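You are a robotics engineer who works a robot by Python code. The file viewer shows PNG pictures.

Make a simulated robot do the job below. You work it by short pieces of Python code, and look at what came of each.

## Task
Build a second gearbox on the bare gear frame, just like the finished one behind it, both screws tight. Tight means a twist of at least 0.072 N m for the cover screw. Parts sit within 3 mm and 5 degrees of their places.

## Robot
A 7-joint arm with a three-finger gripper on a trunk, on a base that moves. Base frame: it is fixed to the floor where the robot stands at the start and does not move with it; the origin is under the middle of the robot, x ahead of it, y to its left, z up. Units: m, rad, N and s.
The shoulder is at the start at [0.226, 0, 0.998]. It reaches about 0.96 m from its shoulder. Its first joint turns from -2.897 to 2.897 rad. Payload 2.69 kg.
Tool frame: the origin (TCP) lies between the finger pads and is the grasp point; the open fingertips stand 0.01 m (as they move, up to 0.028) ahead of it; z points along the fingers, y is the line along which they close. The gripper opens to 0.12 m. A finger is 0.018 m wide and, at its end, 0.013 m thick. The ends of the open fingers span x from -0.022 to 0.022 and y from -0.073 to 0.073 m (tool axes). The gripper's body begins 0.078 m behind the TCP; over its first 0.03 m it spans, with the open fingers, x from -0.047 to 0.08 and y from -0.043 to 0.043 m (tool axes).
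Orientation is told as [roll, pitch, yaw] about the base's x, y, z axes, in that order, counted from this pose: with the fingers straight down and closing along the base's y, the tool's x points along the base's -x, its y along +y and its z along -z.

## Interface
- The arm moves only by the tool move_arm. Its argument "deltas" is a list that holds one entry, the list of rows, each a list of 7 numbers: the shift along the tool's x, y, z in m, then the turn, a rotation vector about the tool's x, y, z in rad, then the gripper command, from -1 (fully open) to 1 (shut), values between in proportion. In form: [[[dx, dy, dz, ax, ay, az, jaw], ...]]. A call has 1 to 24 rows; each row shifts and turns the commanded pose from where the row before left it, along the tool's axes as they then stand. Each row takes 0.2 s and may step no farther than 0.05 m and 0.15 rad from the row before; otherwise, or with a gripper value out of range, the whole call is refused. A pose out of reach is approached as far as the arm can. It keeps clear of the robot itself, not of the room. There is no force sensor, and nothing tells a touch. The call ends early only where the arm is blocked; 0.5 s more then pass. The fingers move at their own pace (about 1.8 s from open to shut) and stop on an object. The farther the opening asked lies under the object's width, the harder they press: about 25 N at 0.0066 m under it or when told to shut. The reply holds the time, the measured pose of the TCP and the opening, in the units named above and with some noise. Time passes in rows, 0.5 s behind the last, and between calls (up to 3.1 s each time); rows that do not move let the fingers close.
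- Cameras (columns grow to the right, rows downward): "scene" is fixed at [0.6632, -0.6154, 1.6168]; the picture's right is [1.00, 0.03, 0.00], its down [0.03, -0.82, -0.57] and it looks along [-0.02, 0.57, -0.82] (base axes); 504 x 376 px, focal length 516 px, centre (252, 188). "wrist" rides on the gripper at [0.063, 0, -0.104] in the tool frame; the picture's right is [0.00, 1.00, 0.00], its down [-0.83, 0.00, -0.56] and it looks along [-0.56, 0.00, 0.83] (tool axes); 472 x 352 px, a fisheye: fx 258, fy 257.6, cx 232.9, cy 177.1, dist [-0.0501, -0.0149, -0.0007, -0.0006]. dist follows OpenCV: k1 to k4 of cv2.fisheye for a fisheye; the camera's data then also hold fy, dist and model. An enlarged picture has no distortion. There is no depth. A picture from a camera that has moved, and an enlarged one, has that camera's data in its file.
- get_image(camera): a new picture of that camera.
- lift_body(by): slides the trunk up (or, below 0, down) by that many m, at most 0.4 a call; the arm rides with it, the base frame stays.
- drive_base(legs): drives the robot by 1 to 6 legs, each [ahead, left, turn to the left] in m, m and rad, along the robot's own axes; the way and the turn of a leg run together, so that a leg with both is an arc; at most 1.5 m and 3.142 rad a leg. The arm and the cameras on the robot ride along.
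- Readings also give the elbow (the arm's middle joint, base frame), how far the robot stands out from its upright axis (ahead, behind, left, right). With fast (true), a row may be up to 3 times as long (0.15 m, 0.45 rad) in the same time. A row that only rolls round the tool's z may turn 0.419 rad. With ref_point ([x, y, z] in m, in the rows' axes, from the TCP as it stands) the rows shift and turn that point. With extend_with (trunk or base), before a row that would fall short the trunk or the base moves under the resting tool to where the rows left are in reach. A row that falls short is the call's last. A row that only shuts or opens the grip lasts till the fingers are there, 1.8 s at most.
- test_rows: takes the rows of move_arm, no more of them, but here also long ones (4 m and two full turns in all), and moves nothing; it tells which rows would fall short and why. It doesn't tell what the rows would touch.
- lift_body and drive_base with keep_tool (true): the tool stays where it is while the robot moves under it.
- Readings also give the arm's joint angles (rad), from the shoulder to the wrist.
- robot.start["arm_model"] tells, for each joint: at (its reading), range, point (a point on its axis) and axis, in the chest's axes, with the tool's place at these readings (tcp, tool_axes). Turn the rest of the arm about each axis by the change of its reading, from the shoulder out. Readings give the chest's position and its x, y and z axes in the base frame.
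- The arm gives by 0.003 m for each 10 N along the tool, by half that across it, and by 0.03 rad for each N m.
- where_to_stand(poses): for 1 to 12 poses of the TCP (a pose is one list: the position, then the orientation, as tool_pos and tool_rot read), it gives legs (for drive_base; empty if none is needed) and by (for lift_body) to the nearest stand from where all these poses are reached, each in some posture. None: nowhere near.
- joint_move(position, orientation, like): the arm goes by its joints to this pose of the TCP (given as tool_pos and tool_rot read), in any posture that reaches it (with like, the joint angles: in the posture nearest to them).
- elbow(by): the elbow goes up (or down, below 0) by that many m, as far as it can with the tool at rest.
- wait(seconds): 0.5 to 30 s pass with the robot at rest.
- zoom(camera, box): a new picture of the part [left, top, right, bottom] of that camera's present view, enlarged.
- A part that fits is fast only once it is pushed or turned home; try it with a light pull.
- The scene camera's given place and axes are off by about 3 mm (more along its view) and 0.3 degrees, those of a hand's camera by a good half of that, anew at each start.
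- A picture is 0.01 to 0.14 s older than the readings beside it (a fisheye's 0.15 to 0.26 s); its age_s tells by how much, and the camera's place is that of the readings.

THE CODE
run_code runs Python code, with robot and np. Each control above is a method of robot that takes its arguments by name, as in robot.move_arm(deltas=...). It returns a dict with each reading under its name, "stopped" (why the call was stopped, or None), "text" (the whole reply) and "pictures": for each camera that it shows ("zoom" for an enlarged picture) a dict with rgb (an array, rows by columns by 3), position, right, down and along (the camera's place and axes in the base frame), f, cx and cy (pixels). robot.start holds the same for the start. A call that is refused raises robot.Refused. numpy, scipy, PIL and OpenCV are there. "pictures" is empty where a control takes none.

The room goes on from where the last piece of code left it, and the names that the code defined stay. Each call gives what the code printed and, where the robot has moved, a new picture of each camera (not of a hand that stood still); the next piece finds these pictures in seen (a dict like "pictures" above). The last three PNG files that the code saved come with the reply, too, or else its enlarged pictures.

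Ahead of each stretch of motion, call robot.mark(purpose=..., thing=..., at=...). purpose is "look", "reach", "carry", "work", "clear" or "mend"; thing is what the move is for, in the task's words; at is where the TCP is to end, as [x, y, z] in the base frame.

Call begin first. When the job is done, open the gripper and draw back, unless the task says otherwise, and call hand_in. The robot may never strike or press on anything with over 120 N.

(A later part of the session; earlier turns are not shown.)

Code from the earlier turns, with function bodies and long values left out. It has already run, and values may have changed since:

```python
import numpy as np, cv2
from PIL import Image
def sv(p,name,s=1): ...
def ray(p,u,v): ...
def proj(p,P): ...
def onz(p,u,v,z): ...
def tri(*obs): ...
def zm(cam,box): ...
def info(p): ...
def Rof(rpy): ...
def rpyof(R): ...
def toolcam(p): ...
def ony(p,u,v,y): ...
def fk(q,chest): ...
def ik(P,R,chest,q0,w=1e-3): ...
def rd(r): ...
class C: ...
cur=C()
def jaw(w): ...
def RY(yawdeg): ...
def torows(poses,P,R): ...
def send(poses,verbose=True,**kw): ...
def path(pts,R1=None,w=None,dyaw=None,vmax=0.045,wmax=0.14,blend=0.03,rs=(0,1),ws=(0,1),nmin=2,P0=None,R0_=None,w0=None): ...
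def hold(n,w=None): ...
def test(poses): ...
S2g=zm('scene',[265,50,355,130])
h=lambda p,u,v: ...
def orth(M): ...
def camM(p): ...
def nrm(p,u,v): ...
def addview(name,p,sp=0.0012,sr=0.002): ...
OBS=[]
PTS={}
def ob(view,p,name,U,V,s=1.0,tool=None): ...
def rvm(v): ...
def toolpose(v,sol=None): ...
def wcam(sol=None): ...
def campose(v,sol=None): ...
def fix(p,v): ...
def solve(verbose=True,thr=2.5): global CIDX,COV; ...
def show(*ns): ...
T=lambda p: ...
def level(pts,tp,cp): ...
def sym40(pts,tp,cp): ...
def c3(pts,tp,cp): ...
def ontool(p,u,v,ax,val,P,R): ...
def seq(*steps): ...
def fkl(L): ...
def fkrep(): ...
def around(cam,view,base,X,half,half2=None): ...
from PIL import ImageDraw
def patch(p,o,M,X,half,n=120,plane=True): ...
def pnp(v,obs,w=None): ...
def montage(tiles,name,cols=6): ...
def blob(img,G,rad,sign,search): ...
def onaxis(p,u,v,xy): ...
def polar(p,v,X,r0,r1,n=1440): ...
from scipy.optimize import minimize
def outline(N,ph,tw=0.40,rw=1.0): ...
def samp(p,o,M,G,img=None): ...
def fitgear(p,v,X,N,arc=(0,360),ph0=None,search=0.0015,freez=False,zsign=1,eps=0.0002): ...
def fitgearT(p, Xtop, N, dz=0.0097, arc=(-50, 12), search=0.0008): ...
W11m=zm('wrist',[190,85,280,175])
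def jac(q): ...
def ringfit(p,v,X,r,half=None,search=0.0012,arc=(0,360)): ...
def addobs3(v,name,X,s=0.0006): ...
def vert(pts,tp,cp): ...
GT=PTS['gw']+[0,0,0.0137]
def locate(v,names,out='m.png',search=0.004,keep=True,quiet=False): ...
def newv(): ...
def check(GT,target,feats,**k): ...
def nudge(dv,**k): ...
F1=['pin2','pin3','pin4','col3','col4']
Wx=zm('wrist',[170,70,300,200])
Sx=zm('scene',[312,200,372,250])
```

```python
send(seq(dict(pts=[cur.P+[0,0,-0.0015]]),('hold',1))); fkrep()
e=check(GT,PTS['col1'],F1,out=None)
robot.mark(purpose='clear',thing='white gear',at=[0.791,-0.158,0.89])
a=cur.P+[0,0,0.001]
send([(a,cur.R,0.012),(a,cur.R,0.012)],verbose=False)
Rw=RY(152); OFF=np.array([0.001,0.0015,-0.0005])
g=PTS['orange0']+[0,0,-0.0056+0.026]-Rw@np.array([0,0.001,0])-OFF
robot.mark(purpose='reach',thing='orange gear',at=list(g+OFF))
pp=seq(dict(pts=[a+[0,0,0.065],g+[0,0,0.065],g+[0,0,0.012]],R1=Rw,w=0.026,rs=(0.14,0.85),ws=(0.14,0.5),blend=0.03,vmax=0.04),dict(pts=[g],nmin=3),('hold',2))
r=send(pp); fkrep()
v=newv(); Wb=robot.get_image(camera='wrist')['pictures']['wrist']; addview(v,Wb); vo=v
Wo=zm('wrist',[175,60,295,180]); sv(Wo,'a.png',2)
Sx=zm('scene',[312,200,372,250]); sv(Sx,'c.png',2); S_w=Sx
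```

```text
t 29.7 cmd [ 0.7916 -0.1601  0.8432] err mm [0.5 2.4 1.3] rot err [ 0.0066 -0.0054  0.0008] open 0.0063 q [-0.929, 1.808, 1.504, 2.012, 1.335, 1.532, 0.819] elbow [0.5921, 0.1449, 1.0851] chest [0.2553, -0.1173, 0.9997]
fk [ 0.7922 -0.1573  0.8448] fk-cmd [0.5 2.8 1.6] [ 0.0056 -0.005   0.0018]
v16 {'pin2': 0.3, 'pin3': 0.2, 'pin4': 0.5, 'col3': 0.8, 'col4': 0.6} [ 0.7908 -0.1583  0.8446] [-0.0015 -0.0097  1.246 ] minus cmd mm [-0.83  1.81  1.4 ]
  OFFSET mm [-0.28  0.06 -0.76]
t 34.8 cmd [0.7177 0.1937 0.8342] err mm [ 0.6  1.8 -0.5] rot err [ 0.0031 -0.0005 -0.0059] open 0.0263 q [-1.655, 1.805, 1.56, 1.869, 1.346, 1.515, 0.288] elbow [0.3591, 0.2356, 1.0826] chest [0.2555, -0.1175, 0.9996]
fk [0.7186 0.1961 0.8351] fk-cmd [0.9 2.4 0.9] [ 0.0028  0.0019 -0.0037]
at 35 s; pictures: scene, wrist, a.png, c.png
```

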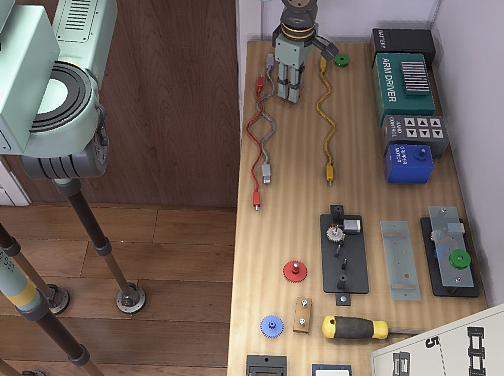

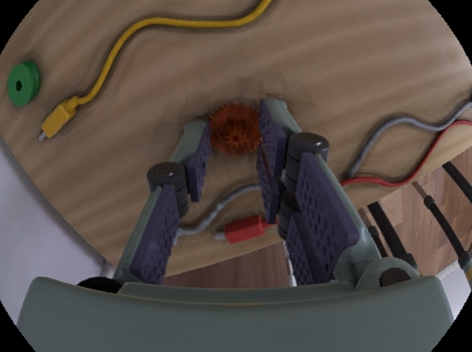

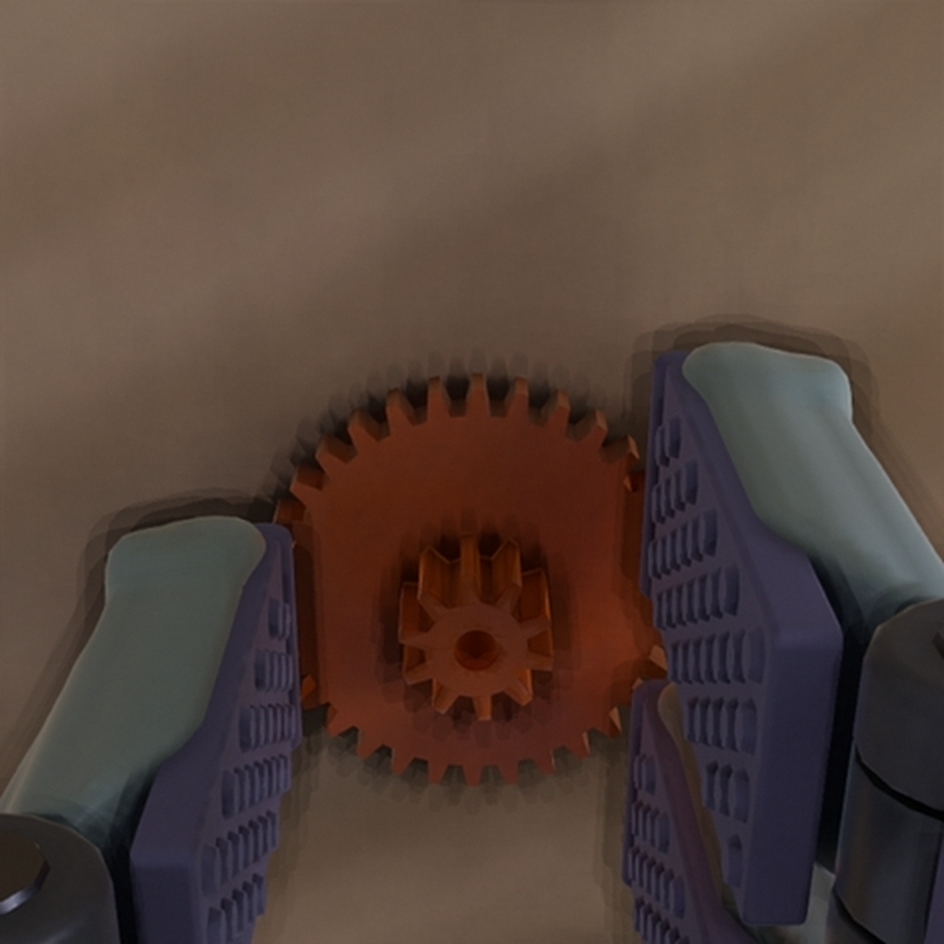

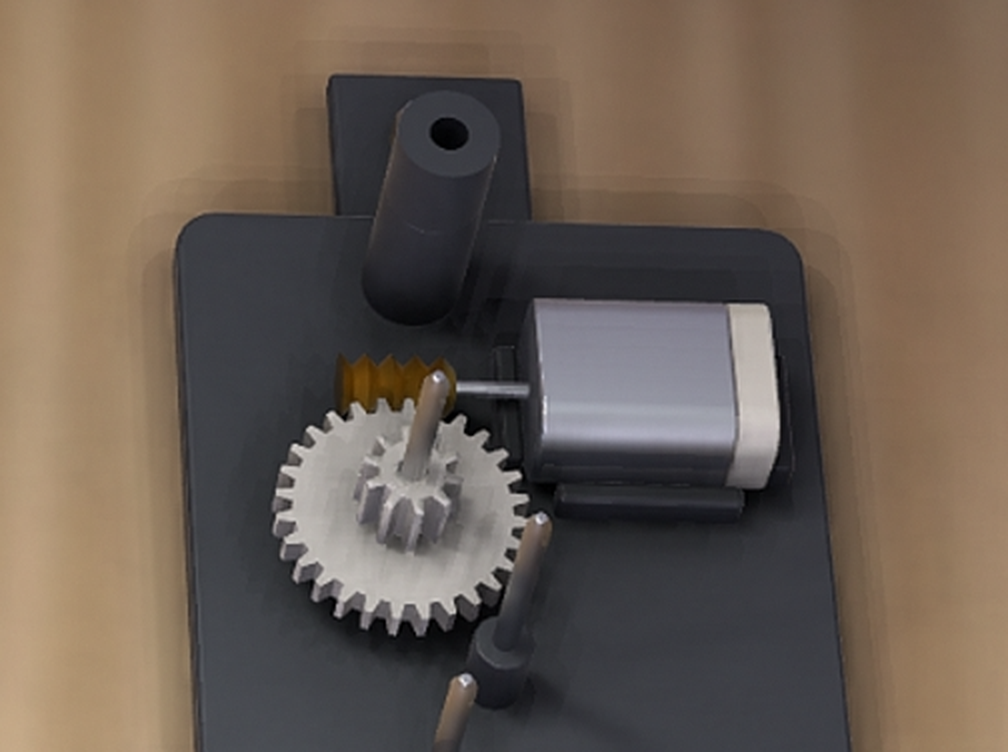

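```python
ob(vo,Wo,'orange0',476,651,s=1.2)
Wp=zm('wrist',[0,50,70,120]); sv(Wp,'b.png',2)
solve(); P,R=toolpose(vo); print('orange top in tool',R.T@(PTS['orange0']-P),P-cur.P)
c,ph,sc,t=fitgear(Wo,'T',R.T@(PTS['orange0']-P)+[0,0,0.009],32,freez=True); print('wheel top',c,ph,sc)
c,ph,sc,t=fitgear(S_w,'S',PTS['col1']+[0,0,0.004],28); print('white wheel',c-PTS['col1'],ph,sc)
c,ph,sc,t=fitgear(S_w,'S',PTS['col1']+[0,0,0.013],10,search=0); print('white pinion',c-PTS['col1'],ph,sc); t.save('c.png')
r=send(seq(('jaw',0.004),('hold',2))); fkrep()
Wo2=zm('wrist',[190,85,280,175]); sv(Wo2,'a.png',2)
```

```text
rms 0.42 S [-0.0031  0.0013 -0.0017 -0.0024  0.0027  0.0002] W [-0.0022 -0.0014  0.0012 -0.0043 -0.0033  0.0024]
outliers []
orange top in tool [0.0018 0.0007 0.0213] [-0.0004  0.0019  0.0003]
wheel top [0.0017 0.0007 0.0308] 0.5387200031860919 0.2958227902709789
white wheel [-0.    -0.     0.004] 5.934553773429379 0.41839476433104156
white pinion [-0.0001 -0.0002  0.013 ] 22.0227744733595 0.3603385674674753
t 36.2 cmd [0.7177 0.1937 0.8342] err mm [ 0.6  1.7 -0.4] rot err [ 0.0036  0.0004 -0.0009] open 0.0061 q [-1.655, 1.805, 1.56, 1.871, 1.346, 1.513, 0.284] elbow [0.3591, 0.2356, 1.0826] chest [0.2555, -0.1174, 0.9996]
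fk [0.7188 0.1954 0.835 ] fk-cmd [1.1 1.7 0.8] [ 0.0024  0.0004 -0.0016]
at 36 s; pictures: scene, wrist, b.png, c.png, a.png
```

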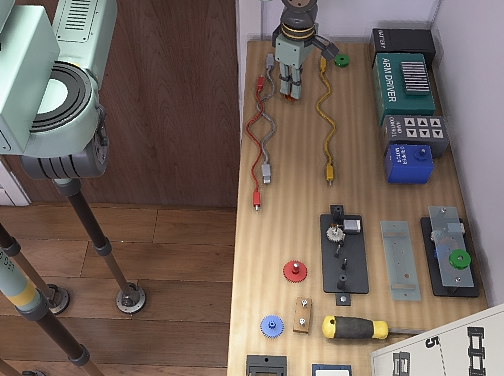

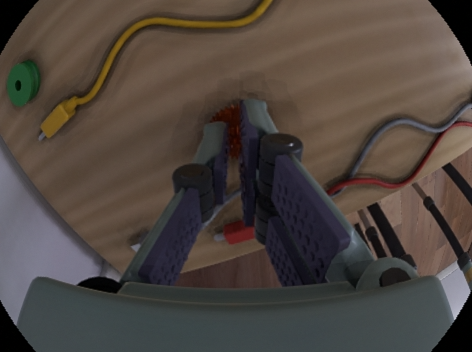

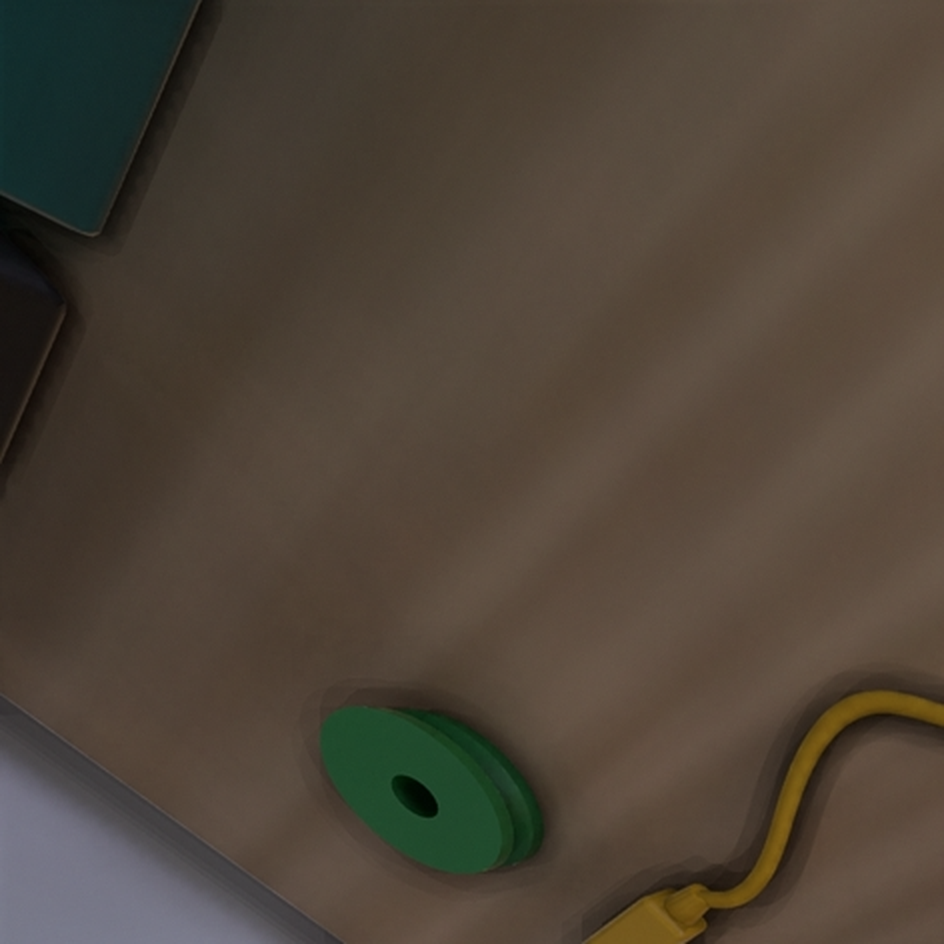

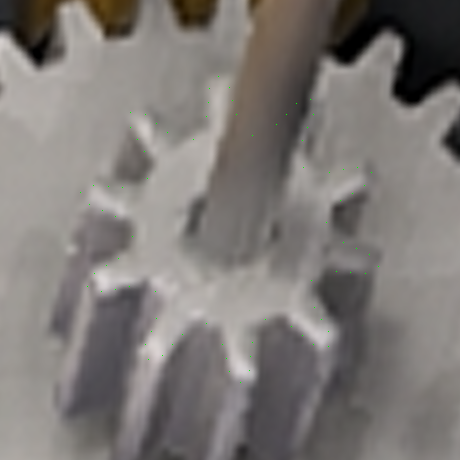

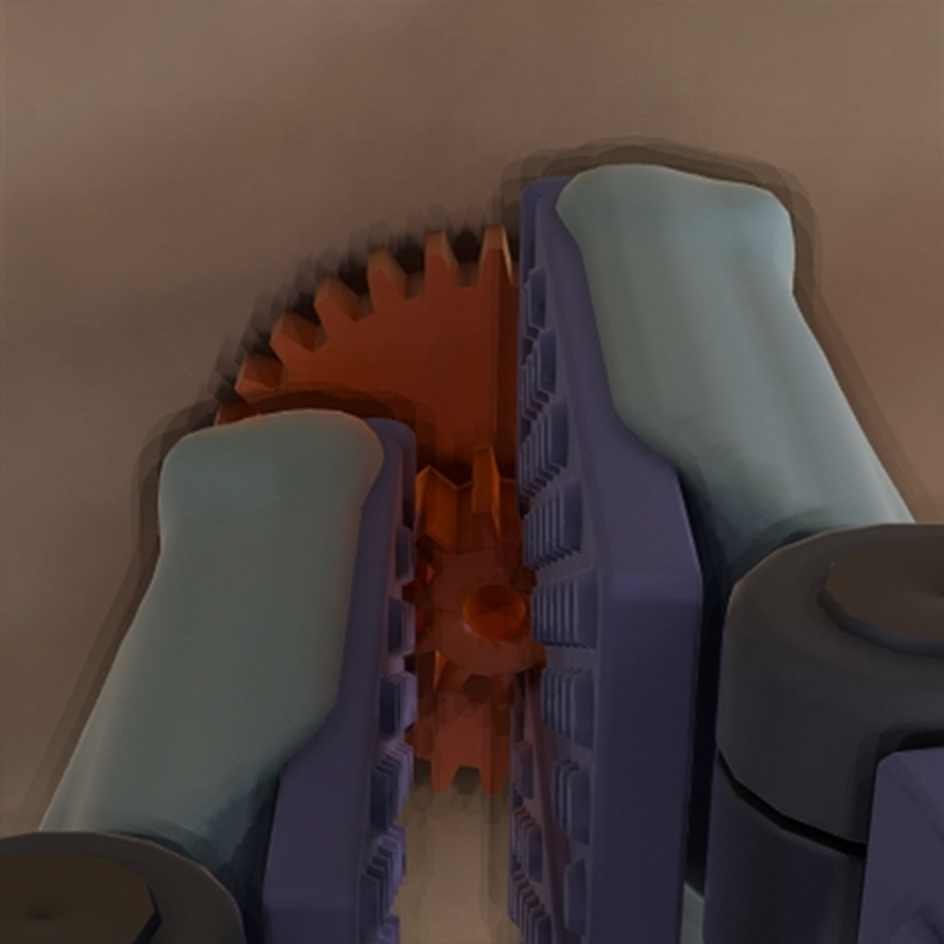

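```python
ob(vo,Wp,'pulley0',415,796,s=1.5); ob('S',S2g,'pulley0',804,85,s=1.5)
X=onz(*h(fix(Wo2,'T'),496,612),0.0215); print('pinion top in tool',X)
c,ph,sc,t=fitgearT(Wo2,X,32,dz=0.009,arc=(-48,3),search=0.0004); print(c,ph,sc); t.save('c.png')
def meshyaw(ph_tool,N,pinA,pinB,phA,near):
    dv=PTS[pinB]-PTS[pinA]; a=np.degrees(np.arctan2(dv[1],dv[0])); off=(phA-a+18)%36-18
    tooth=a+180-off*10/N+180/N; p_=360/N; yw=tooth-180+ph_tool
    return near+(yw-near+p_/2)%p_-p_/2
yw=meshyaw(ph,32,'pin1','pin2',22.0,152); print('yaw',yw)
GT=X+[0,0,0.013]; Rw=RY(yw); OFF=np.array([-0.0003,0.0013,-0.0005])
hov=PTS['pin2']+[0,0,0.004]-Rw@GT-OFF
robot.mark(purpose='carry',thing='orange gear',at=list(hov+OFF-[0,0,0.033]))
pp=seq(dict(pts=[cur.P+[0,0,0.065],hov+[0,0,0.03],hov+[0,0,0.008]],R1=Rw,rs=(0.2,0.85),blend=0.03,vmax=0.04),dict(pts=[hov],nmin=3),('hold',2))
r=send(pp); fkrep()
e=check(GT,PTS['pin2'],['post+','post-','pin1','pin3','pin4','col4'])
Wx=zm('wrist',[190,85,280,175]); sv(Wx,'a.png',2)
```

```text
pinion top in tool [0.0002 0.0016 0.0215]
[0.0002 0.0011 0.0305] 1.5456603396820165 0.43275598338510624
yaw 146.57500119017215
t 39.9 cmd [ 0.8016 -0.1762  0.8843] err mm [-0.1  2.3  0.5] rot err [ 0.0009 -0.0042  0.0028] open 0.0061 q [-0.883, 1.901, 1.47, 1.939, 1.23, 1.543, -0.482] elbow [0.5991, 0.1238, 1.1156] chest [0.2552, -0.1161, 0.998]
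fk [ 0.8013 -0.173   0.8845] fk-cmd [-0.3  3.2  0.2] [ 0.0015 -0.0023  0.0017]
v18 {'post+': 0.3, 'post-': 1.0, 'pin3': 0.3, 'pin4': 0.9, 'col4': 1.1} [ 0.8002 -0.1751  0.8844] [-0.0057 -0.0007  2.5634] minus cmd mm [-1.44  1.05  0.13]
  OFFSET mm [-1.04 -0.08  4.62]
at 40 s; pictures: scene, wrist, c.png, m.png, a.png
```

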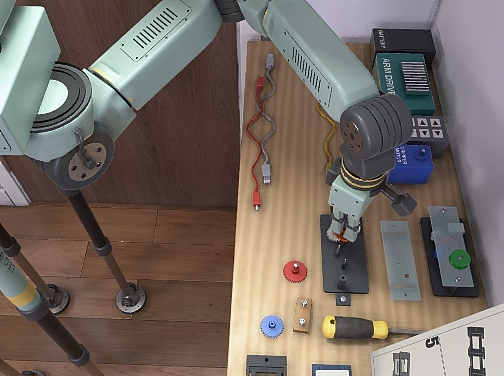

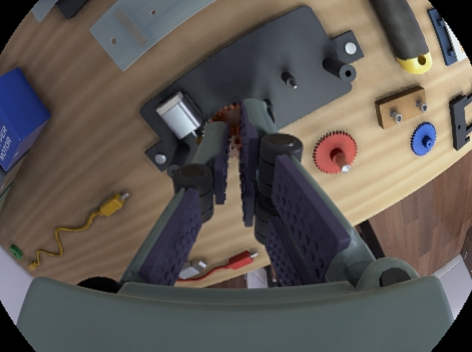

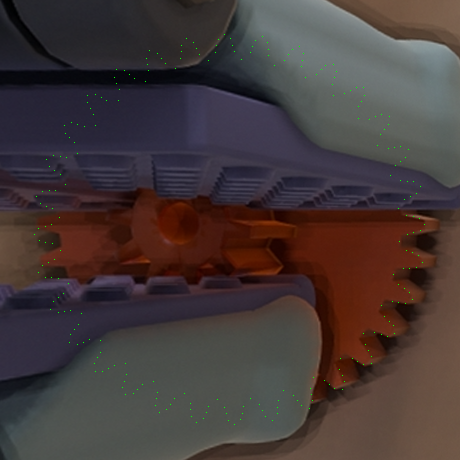

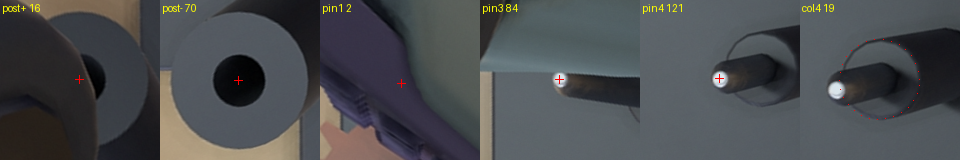

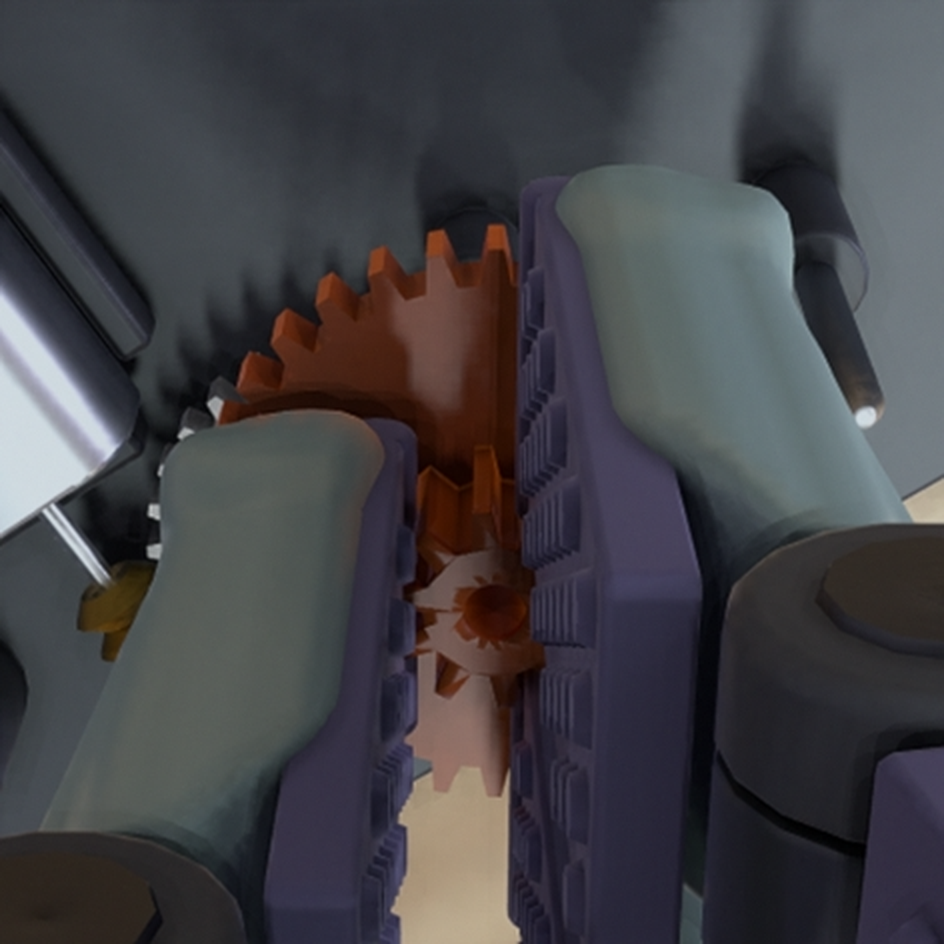

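```python
import inspect
def fitgear(p,v,X,N,arc=(0,360),ph0=None,search=0.0015,freez=False,eps=0.0002):
    o,M=campose(v); X=np.array(X,float); img=cv2.GaussianBlur(p['rgb'].astype(np.float32),(0,0),0.7); rf=(N/2-1.2)*1e-3
    vd=(X-o)/np.linalg.norm(X-o); arcs=np.atleast_2d(arc)
    def score(x):
        q,nn=outline(N,x[2]); an=np.degrees(np.arctan2(q[:,1],q[:,0])); k=np.any([(an-a0)%360<=(a1-a0) for a0,a1 in arcs],0); q,nn=q[k],nn[k]
        c=X+[x[0],x[1],0]+(vd*x[3] if freez else 0); f=lambda z:c+np.c_[z,np.zeros(len(z))]
        ref=samp(p,o,M,f(q/np.linalg.norm(q,axis=1)[:,None]*(rf-0.0006)),img)
        di=np.linalg.norm(samp(p,o,M,f(q-nn*eps),img)-ref,axis=1); do=np.linalg.norm(samp(p,o,M,f(q+nn*eps),img)-ref,axis=1)
        return -np.mean(np.tanh(do/35)-np.tanh(di/35))
    g=np.arange(-search,search+1e-9,0.0004) if search else [0]
    phs=np.arange(8)*2*np.pi/N/8 if ph0 is None else [ph0]
    best=min(((score([a,b,c,0]),a,b,c) for a in g for b in g for c in phs))
    sc=np.array([3e-4,3e-4,0.6/N,1.5e-3]); x0=np.array([*best[1:],0])/sc; n=4 if freez else 3
    s=minimize(lambda y:score(np.r_[y,0][:4]*sc),x0[:n],method='Nelder-Mead',options=dict(initial_simplex=np.vstack([x0[:n],x0[:n]+np.eye(n)]),xatol=0.02,fatol=1e-4)); x=np.r_[s.x,0][:4]*sc
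    c=X+[x[0],x[1],0]+vd*x[3]; ph=x[2]%(2*np.pi/N); half=(N/2+4)*1e-3
    im,G=patch(p,o,M,c,half,700); t=Image.fromarray(im); D=ImageDraw.Draw(t)
    for z in outline(N,ph)[0]: a,b=349.5+z[0]/half*350,349.5-z[1]/half*350; D.ellipse([a-1,b-1,a+1,b+1],fill='lime' if N!=28 else 'red')
    return c,np.degrees(ph),-s.fun,t
c,ph,sc,t=fitgear(Wx,'T',X+[0,0,0.009],32,arc=[(-48,3),(178,196)],search=0.0008,freez=True); print(c,ph,sc); t.save('c.png')
c,ph2,sc,t=fitgear(W11m,'T',PTS['gw']+[0,0,0.009],28,arc=[(-50,8),(172,200)],search=0.0008,freez=True); print('white for comparison',c,PTS['gw'],ph2,sc)
OBS[:]=[o for o in OBS if not(o['view']=='v18' and o['name']=='post+')]
W18a=zm('wrist',[305,30,450,185]); sv(W18a,'a.png',2)
W18b=zm('wrist',[80,0,215,185]); sv(W18b,'b.png',2)
```

```text
[-0.      0.0017  0.0313] 10.866263837978716 0.4361073817252556
white for comparison [0.0004 0.0013 0.0294] [0.0006 0.0012 0.0206] 6.103737169626745 0.3464380363209027
at 40 s; pictures: c.png, a.png, b.png
```

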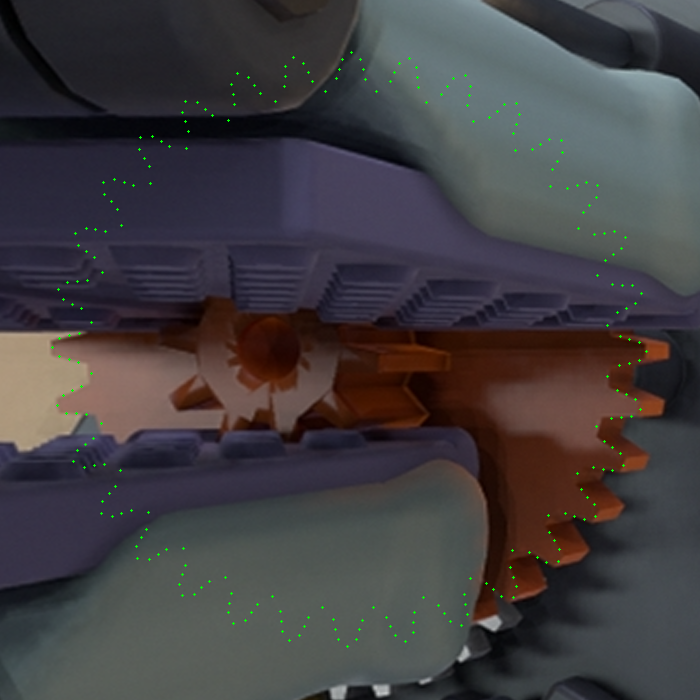

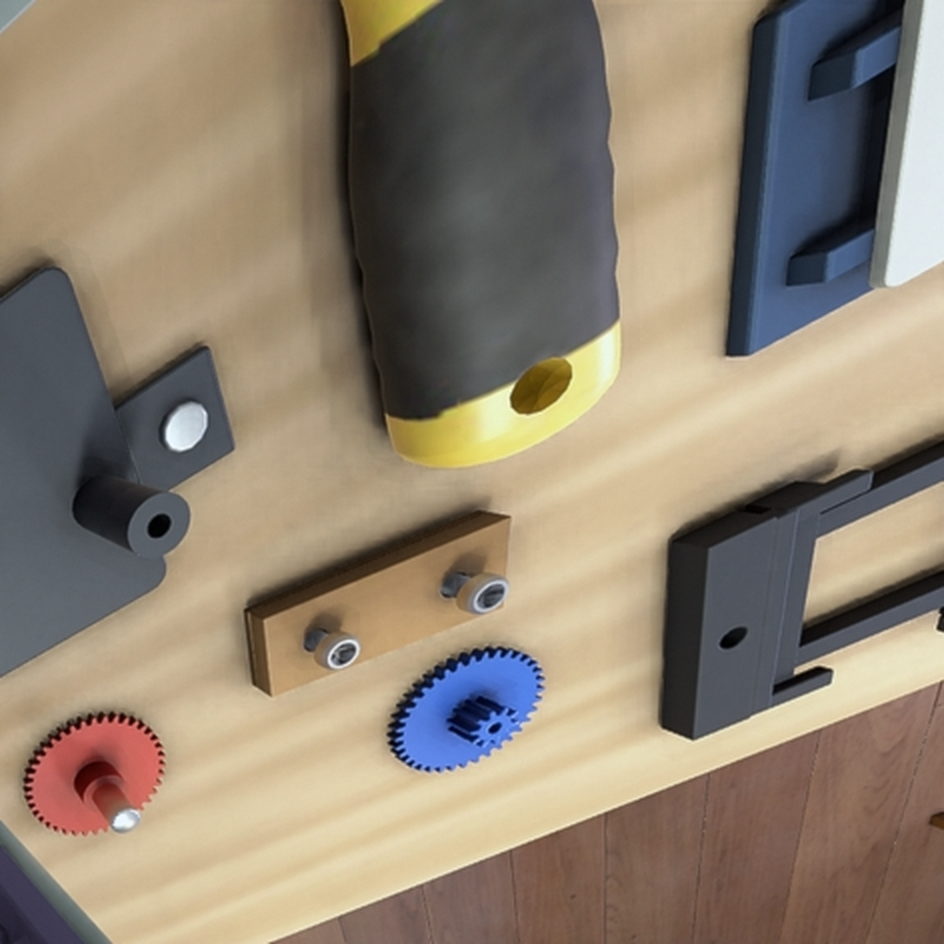

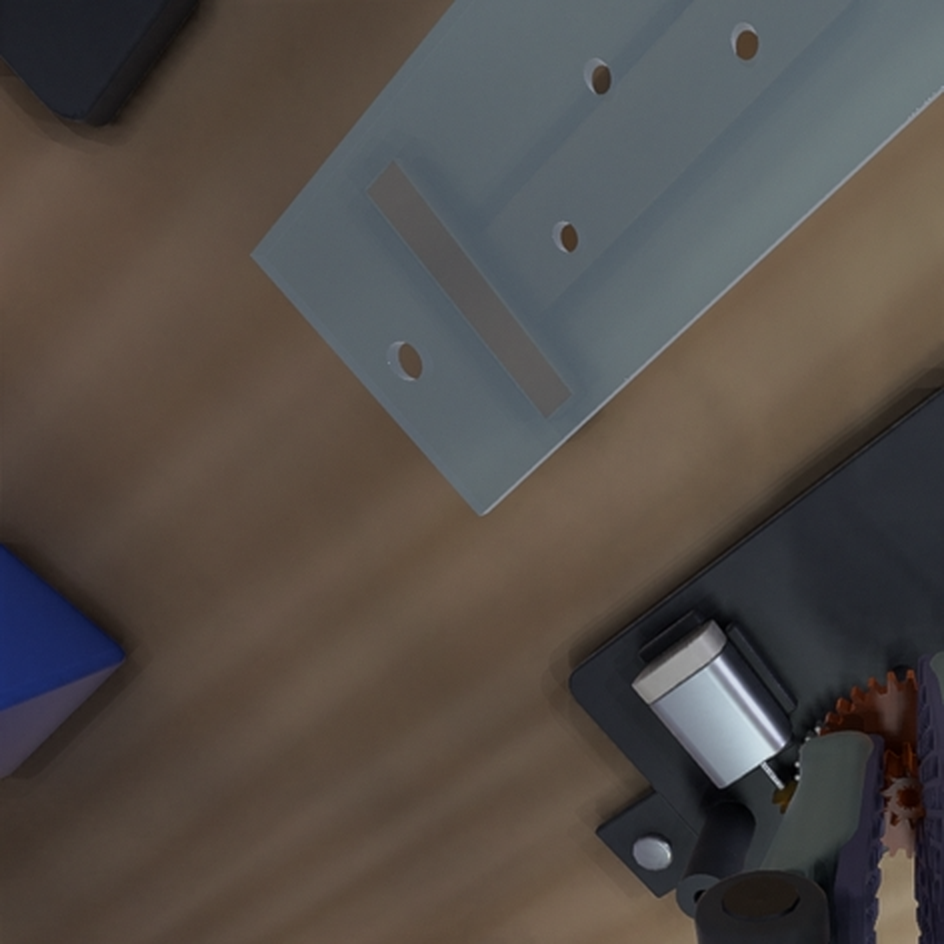

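```python
for n,U,V,s in [('rivet-',186,426,1.2),('s1',343,653,1),('s2',490,596,1),('blue0',497,727,0.8),('red0',125,820,1.2)]: ob('v18',W18a,n,U,V,s=s)
ob('v18',W18b,'rivet+',652,853,s=1.2)
solve(); show('pin2','blue0','red0','s1','s2','pulley0','rivet+','rivet-')
GT=np.array([0.0001,0.00165,0.0348]); P,R=toolpose('v18'); e=P+R@GT-PTS['pin2']; print(e*1e3,rpyof(R))
Rn=RY(yw-1.9); dv=-e*[1,1,0]+(cur.R-Rn)@GT+[0,0,-(e[2]-0.0018)]
send(seq(dict(pts=[cur.P+dv],R1=Rn,nmin=3),('hold',2))); fkrep()
F2=['post-','pin3','pin4','col4']
e=check(GT,PTS['pin2'],F2)
```

```text
rms 0.44 S [-0.0031  0.0015 -0.0018 -0.0025  0.0024  0.0005] W [-0.0021 -0.0012  0.0013 -0.003  -0.0041  0.0023]
outliers []
pin2 [ 0.8006 -0.1763  0.8454] sd mm [0.37 0.38 0.8 ]
blue0 [ 0.6806 -0.3252  0.8132] sd mm [0.69 0.67 0.92]
red0 [ 0.7195 -0.2272  0.828 ] sd mm [0.6  0.51 0.97]
s1 [ 0.732  -0.2896  0.8206] sd mm [0.56 0.55 0.92]
s2 [ 0.7279 -0.3215  0.8206] sd mm [0.59 0.59 0.92]
pulley0 [0.8322 0.3027 0.8095] sd mm [2.03 6.58 6.03]
rivet+ [ 0.7981 -0.1     0.8066] sd mm [0.47 0.55 1.28]
rivet- [ 0.7981 -0.2762  0.8062] sd mm [0.63 0.59 1.05]
[-1.1523 -0.1315  4.2652] [-0.0051 -0.0005  2.5623]
t 41.0 cmd [ 0.8028 -0.1761  0.8818] err mm [ 0.1  1.4 -0.3] rot err [ 0.0005 -0.0028  0.0029] open 0.0061 q [-0.881, 1.895, 1.471, 1.937, 1.237, 1.545, -0.45] elbow [0.5951, 0.1231, 1.1167] chest [0.2552, -0.1161, 0.998]
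fk [ 0.8025 -0.1728  0.883 ] fk-cmd [-0.3  3.3  1.2] [ 0.002  -0.0033  0.0029]
v19 {'post-': 0.1, 'pin3': 0.3, 'pin4': 0.3, 'col4': 0.7} [ 0.8011 -0.1749  0.8824] [-0.0038  0.0012  2.5318] minus cmd mm [-1.66  1.21  0.59]
  OFFSET mm [-0.17  0.06  2.19]
at 41 s; pictures: scene, wrist, m.png
```

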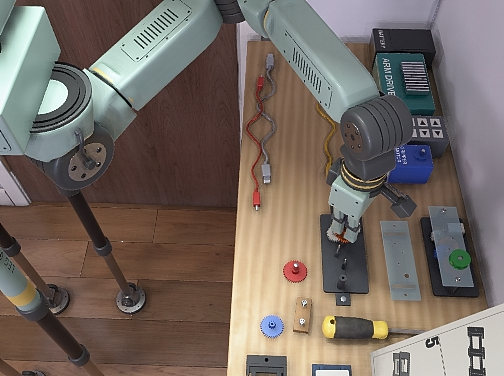

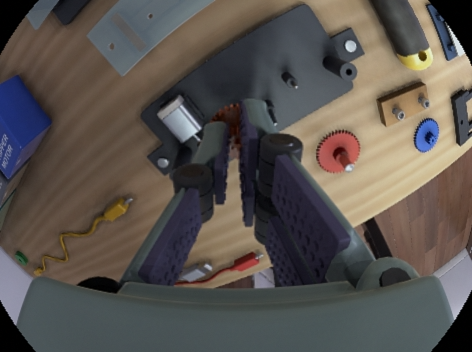

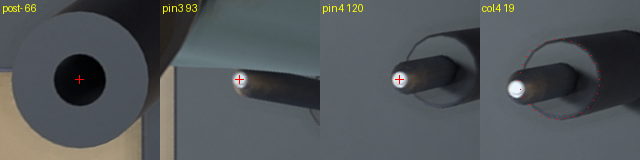

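```python
nudge([0.0001,0,-0.007],vmax=0.003); fkrep()
e=check(GT,PTS['pin2'],F2)
Wx=zm('wrist',[190,85,280,175]); sv(Wx,'b.png',2)
if e[2]<-0.0035:
    nudge([0,0,PTS['col2'][2]-PTS['pin2'][2]-e[2]-0.0018],vmax=0.008); fkrep()
    e=check(GT,PTS['col2'],['post-','pin4','col4'])
    Wx=zm('wrist',[170,70,300,200]); sv(Wx,'a.png',2)
```

```text
t 42.3 cmd [ 0.8029 -0.1761  0.8748] err mm [-1.1  2.5  1. ] rot err [ 0.0051 -0.0049  0.0029] open 0.0061 q [-0.878, 1.888, 1.485, 1.944, 1.25, 1.534, -0.456] elbow [0.6009, 0.1268, 1.1132] chest [0.2552, -0.1159, 0.998]
fk [ 0.8025 -0.1732  0.8754] fk-cmd [-0.4  2.9  0.6] [ 0.0033 -0.004   0.0035]
v20 {'post-': 0.2, 'pin3': 0.4, 'pin4': 0.6, 'col4': 0.9} [ 0.8011 -0.1749  0.8755] [-0.007  -0.0006  2.5316] minus cmd mm [-1.83  1.19  0.64]
  OFFSET mm [-0.23  0.18 -4.76]
t 43.8 cmd [ 0.8029 -0.1761  0.8488] err mm [-1.8  1.5  2.9] rot err [ 0.0041 -0.0029 -0.0001] open 0.0061 q [-0.876, 1.861, 1.529, 1.965, 1.293, 1.499, -0.464] elbow [0.6007, 0.1275, 1.1033] chest [0.2551, -0.1161, 0.998]
fk [ 0.8022 -0.173   0.8508] fk-cmd [-0.7  3.1  1.9] [ 0.0039 -0.0051 -0.0002]
v21 {'post-': 0.5, 'pin4': 0.7, 'col4': 0.4} [ 0.8009 -0.1749  0.8501] [-0.0036  0.0023  2.5309] minus cmd mm [-2.    1.2   1.25]
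  OFFSET mm [-0.41  0.03 -1.19]
at 44 s; pictures: scene, wrist, b.png, m.png, a.png
```

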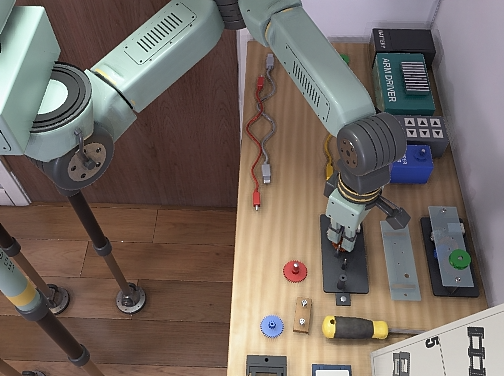

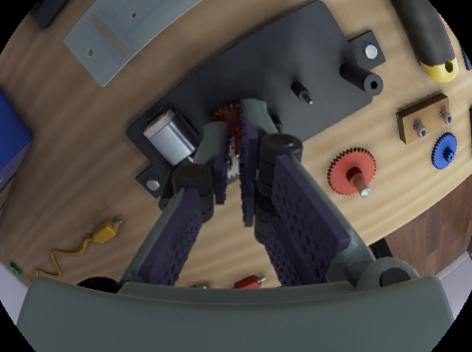

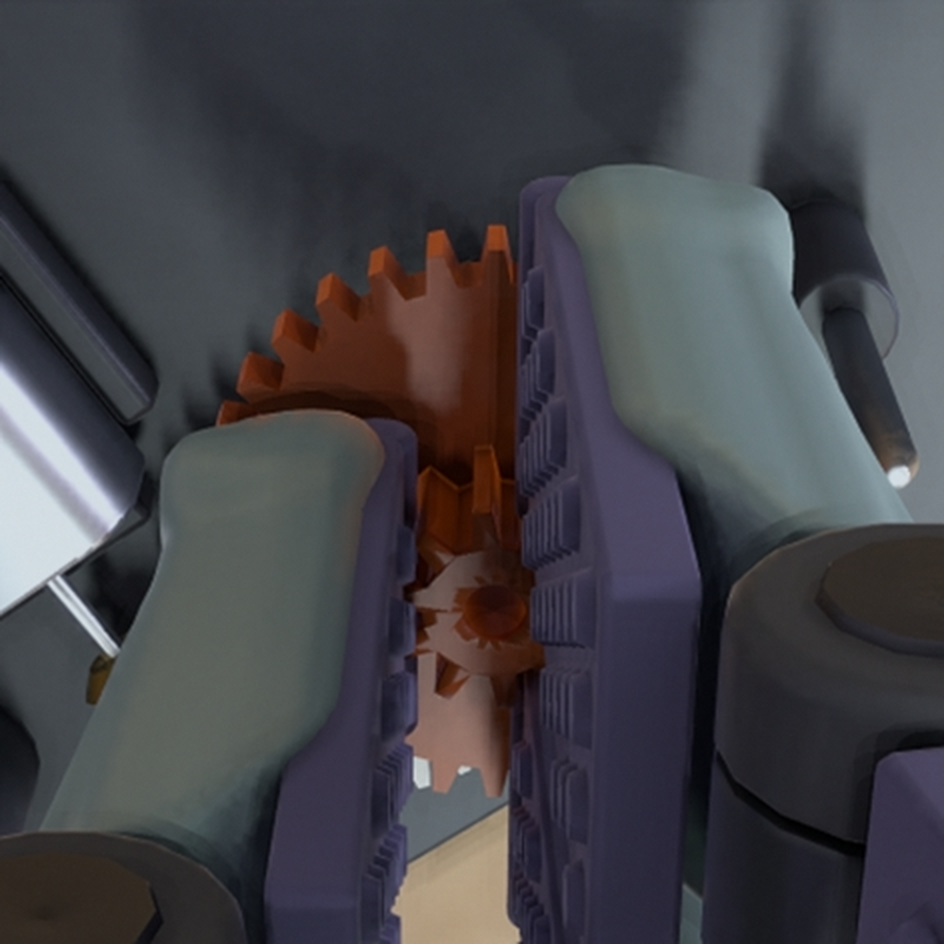

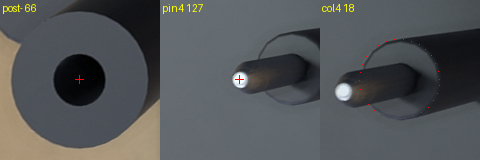

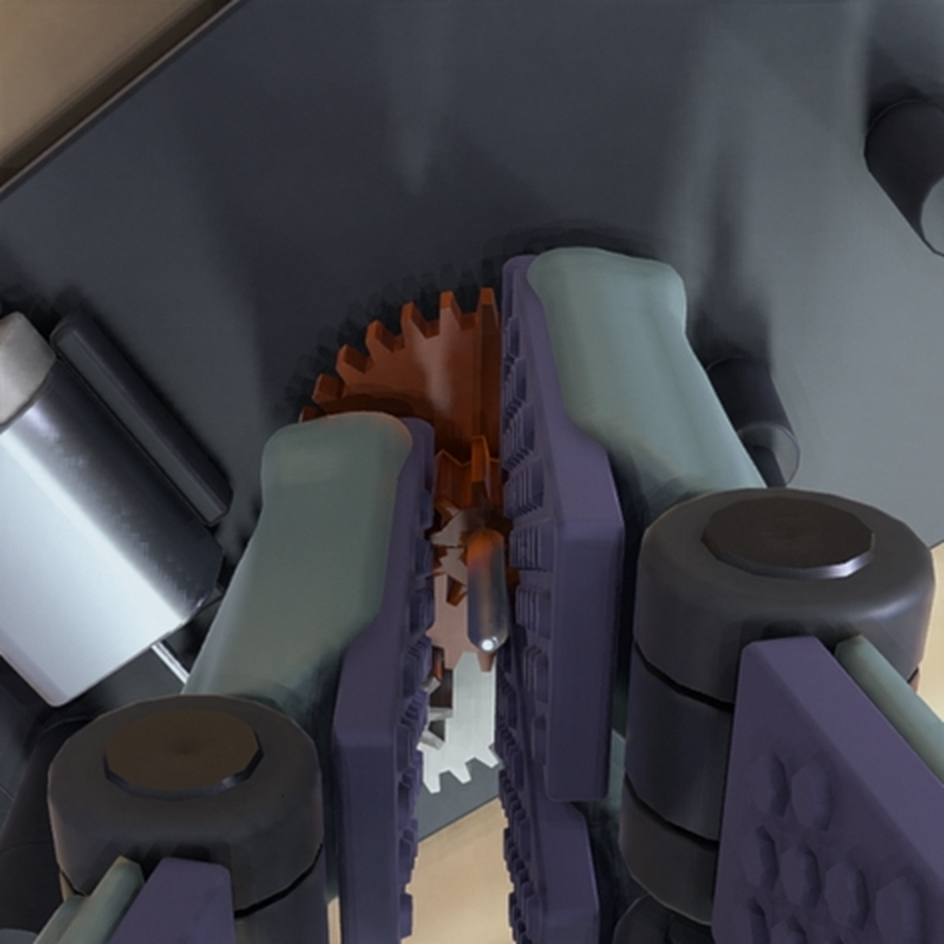

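```python
robot.mark(purpose='clear',thing='orange gear',at=[0.801,-0.175,0.89])
a=cur.P+[0,0,0.0008]
send([(a,cur.R,0.0115),(a,cur.R,0.0115)],verbose=False)
Rw=RY(100); OFF=np.array([-0.0005,0.0012,0.0])
g=PTS['blue0']+[0,0,-0.0056+0.026]-Rw@np.array([0,0.0012,0])-OFF
robot.mark(purpose='reach',thing='blue gear',at=list(g+OFF))
pp=seq(dict(pts=[a+[0,0,0.06],g+[0,0,0.065],g+[0,0,0.012]],R1=Rw,w=0.026,rs=(0.2,0.85),ws=(0.2,0.6),blend=0.03,vmax=0.035),dict(pts=[g],nmin=3),('hold',2))
r=send(pp); fkrep()
vb=newv(); Wb=robot.get_image(camera='wrist')['pictures']['wrist']; addview(vb,Wb)
Wbl=zm('wrist',[175,60,295,180]); sv(Wbl,'a.png',2)
Wbs=zm('wrist',[70,70,190,215]); sv(Wbs,'b.png',2)
S_o=zm('scene',[312,205,372,255]); sv(S_o,'c.png',2)
```

```text
t 47.9 cmd [ 0.6823 -0.3261  0.8336] err mm [-0.4  1.4  0.5] rot err [ 0.0043 -0.0013 -0.0073] open 0.0261 q [-0.548, 1.838, 1.497, 2.185, 1.312, 1.48, -0.23] elbow [0.6692, 0.0347, 1.0953] chest [0.2552, -0.1177, 0.9971]
fk [ 0.6819 -0.3253  0.8345] fk-cmd [-0.4  0.9  0.9] [ 0.0033 -0.0022 -0.0041]
at 48 s; pictures: scene, wrist, a.png, b.png, c.png
```

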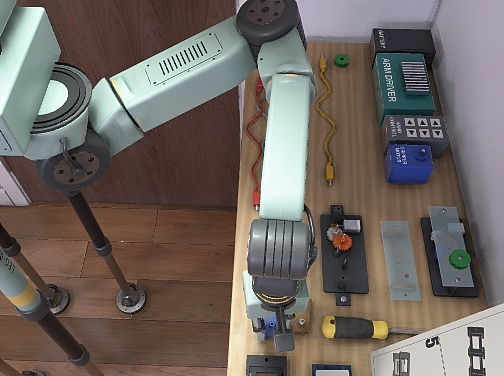

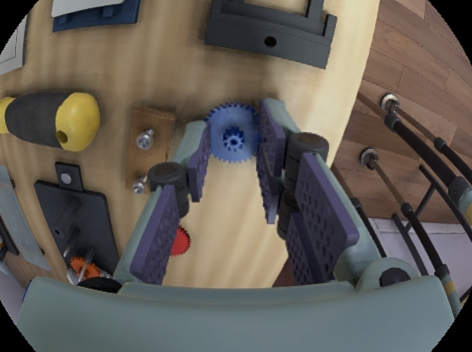

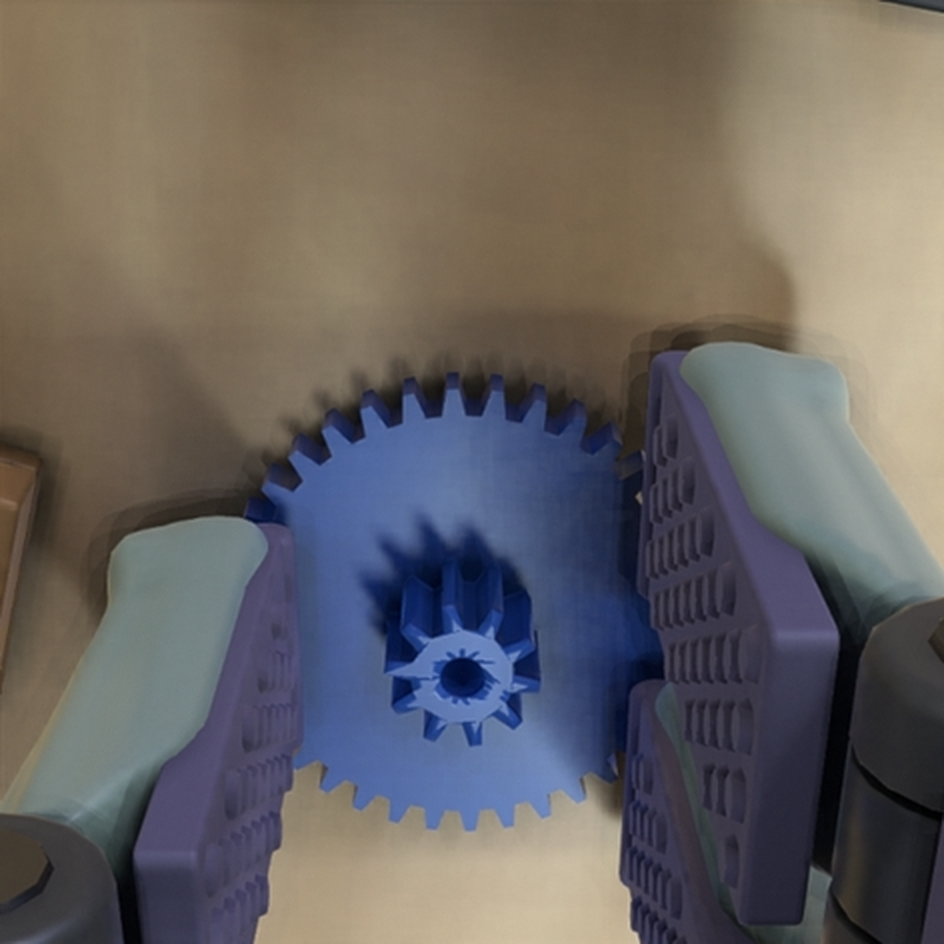

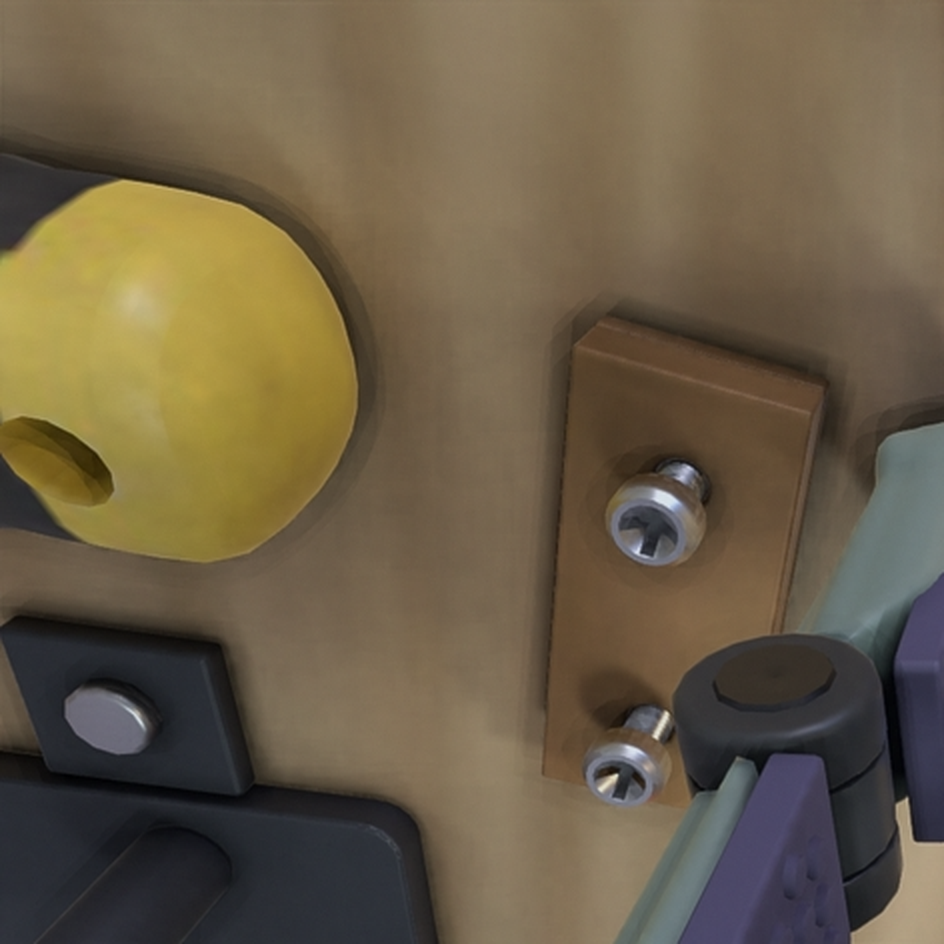

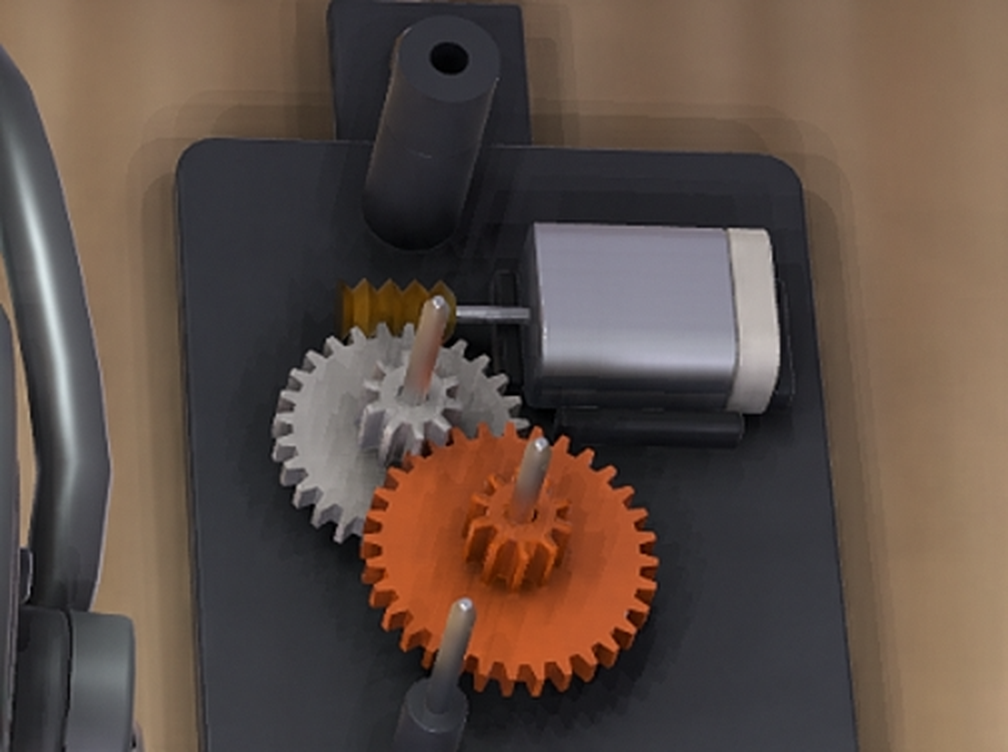

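```python
ob(vb,Wbl,'blue0',461,676,s=1.2)
for n,U,V,s in [('s2',649,531,1.5),('s1',621,777,1.5),('rivet-',108,719,1.5)]: ob(vb,Wbs,n,U,V,s=s)
solve(); P,R=toolpose(vb); bt=R.T@(PTS['blue0']-P); print('blue top in tool',bt,P-cur.P)
c,ph,sc,t=fitgear(Wbl,'T',bt+[0,0,0.009],36,freez=True,arc=[(-45,45),(140,220)]); print('wheel top',c,ph,sc); zb=(c[2]-0.009+bt[2])/2
c,ph,sc,t=fitgear(S_o,'S',PTS['col2']+[0,0,0.004],32); print('orange wheel',c-PTS['col2'],ph,sc)
c,phO,sc,t=fitgear(S_o,'S',PTS['col2']+[0,0,0.013],10,search=0); print('orange pinion',c-PTS['col2'],phO,sc); t.save('b.png')
r=send(seq(('jaw',0.004),('hold',2))); fkrep()
Wb2=zm('wrist',[190,85,280,175]); sv(Wb2,'a.png',2)
c,ph,sc,t=fitgear(Wb2,'T',[0,0.0015,zb+0.009],36,arc=[(-45,3),(176,196)],search=0.0012); print('in hand',c,ph,sc); t.save('c.png')
```

```text
rms 0.44 S [-0.0032  0.0014 -0.0015 -0.0026  0.0023  0.0005] W [-0.0021 -0.0012  0.0012 -0.0027 -0.0043  0.0022]
outliers []
blue top in tool [-0.0001 -0.0005  0.021 ] [-0.0022  0.0006  0.0004]
wheel top [-0.0008 -0.0003  0.0315] 7.869348489614412 0.5828569010529607
orange wheel [ 0.0003 -0.      0.004 ] 7.869794698506934 0.394007168168258
orange pinion [ 0.0002 -0.0001  0.013 ] 16.717652142327864 0.2774276209249542
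t 49.1 cmd [ 0.6823 -0.3261  0.8336] err mm [-0.3  1.4  0.5] rot err [ 0.0043 -0.0013 -0.0073] open 0.0065 q [-0.548, 1.838, 1.497, 2.185, 1.312, 1.48, -0.23] elbow [0.6686, 0.0357, 1.0926] chest [0.2552, -0.1177, 0.9971]
fk [ 0.6819 -0.3253  0.8345] fk-cmd [-0.4  0.9  0.9] [ 0.0033 -0.0022 -0.0041]
in hand [0.     0.0013 0.0307] 2.359284634691179 0.44369806651425286
at 49 s; pictures: scene, wrist, b.png, a.png, c.png
```

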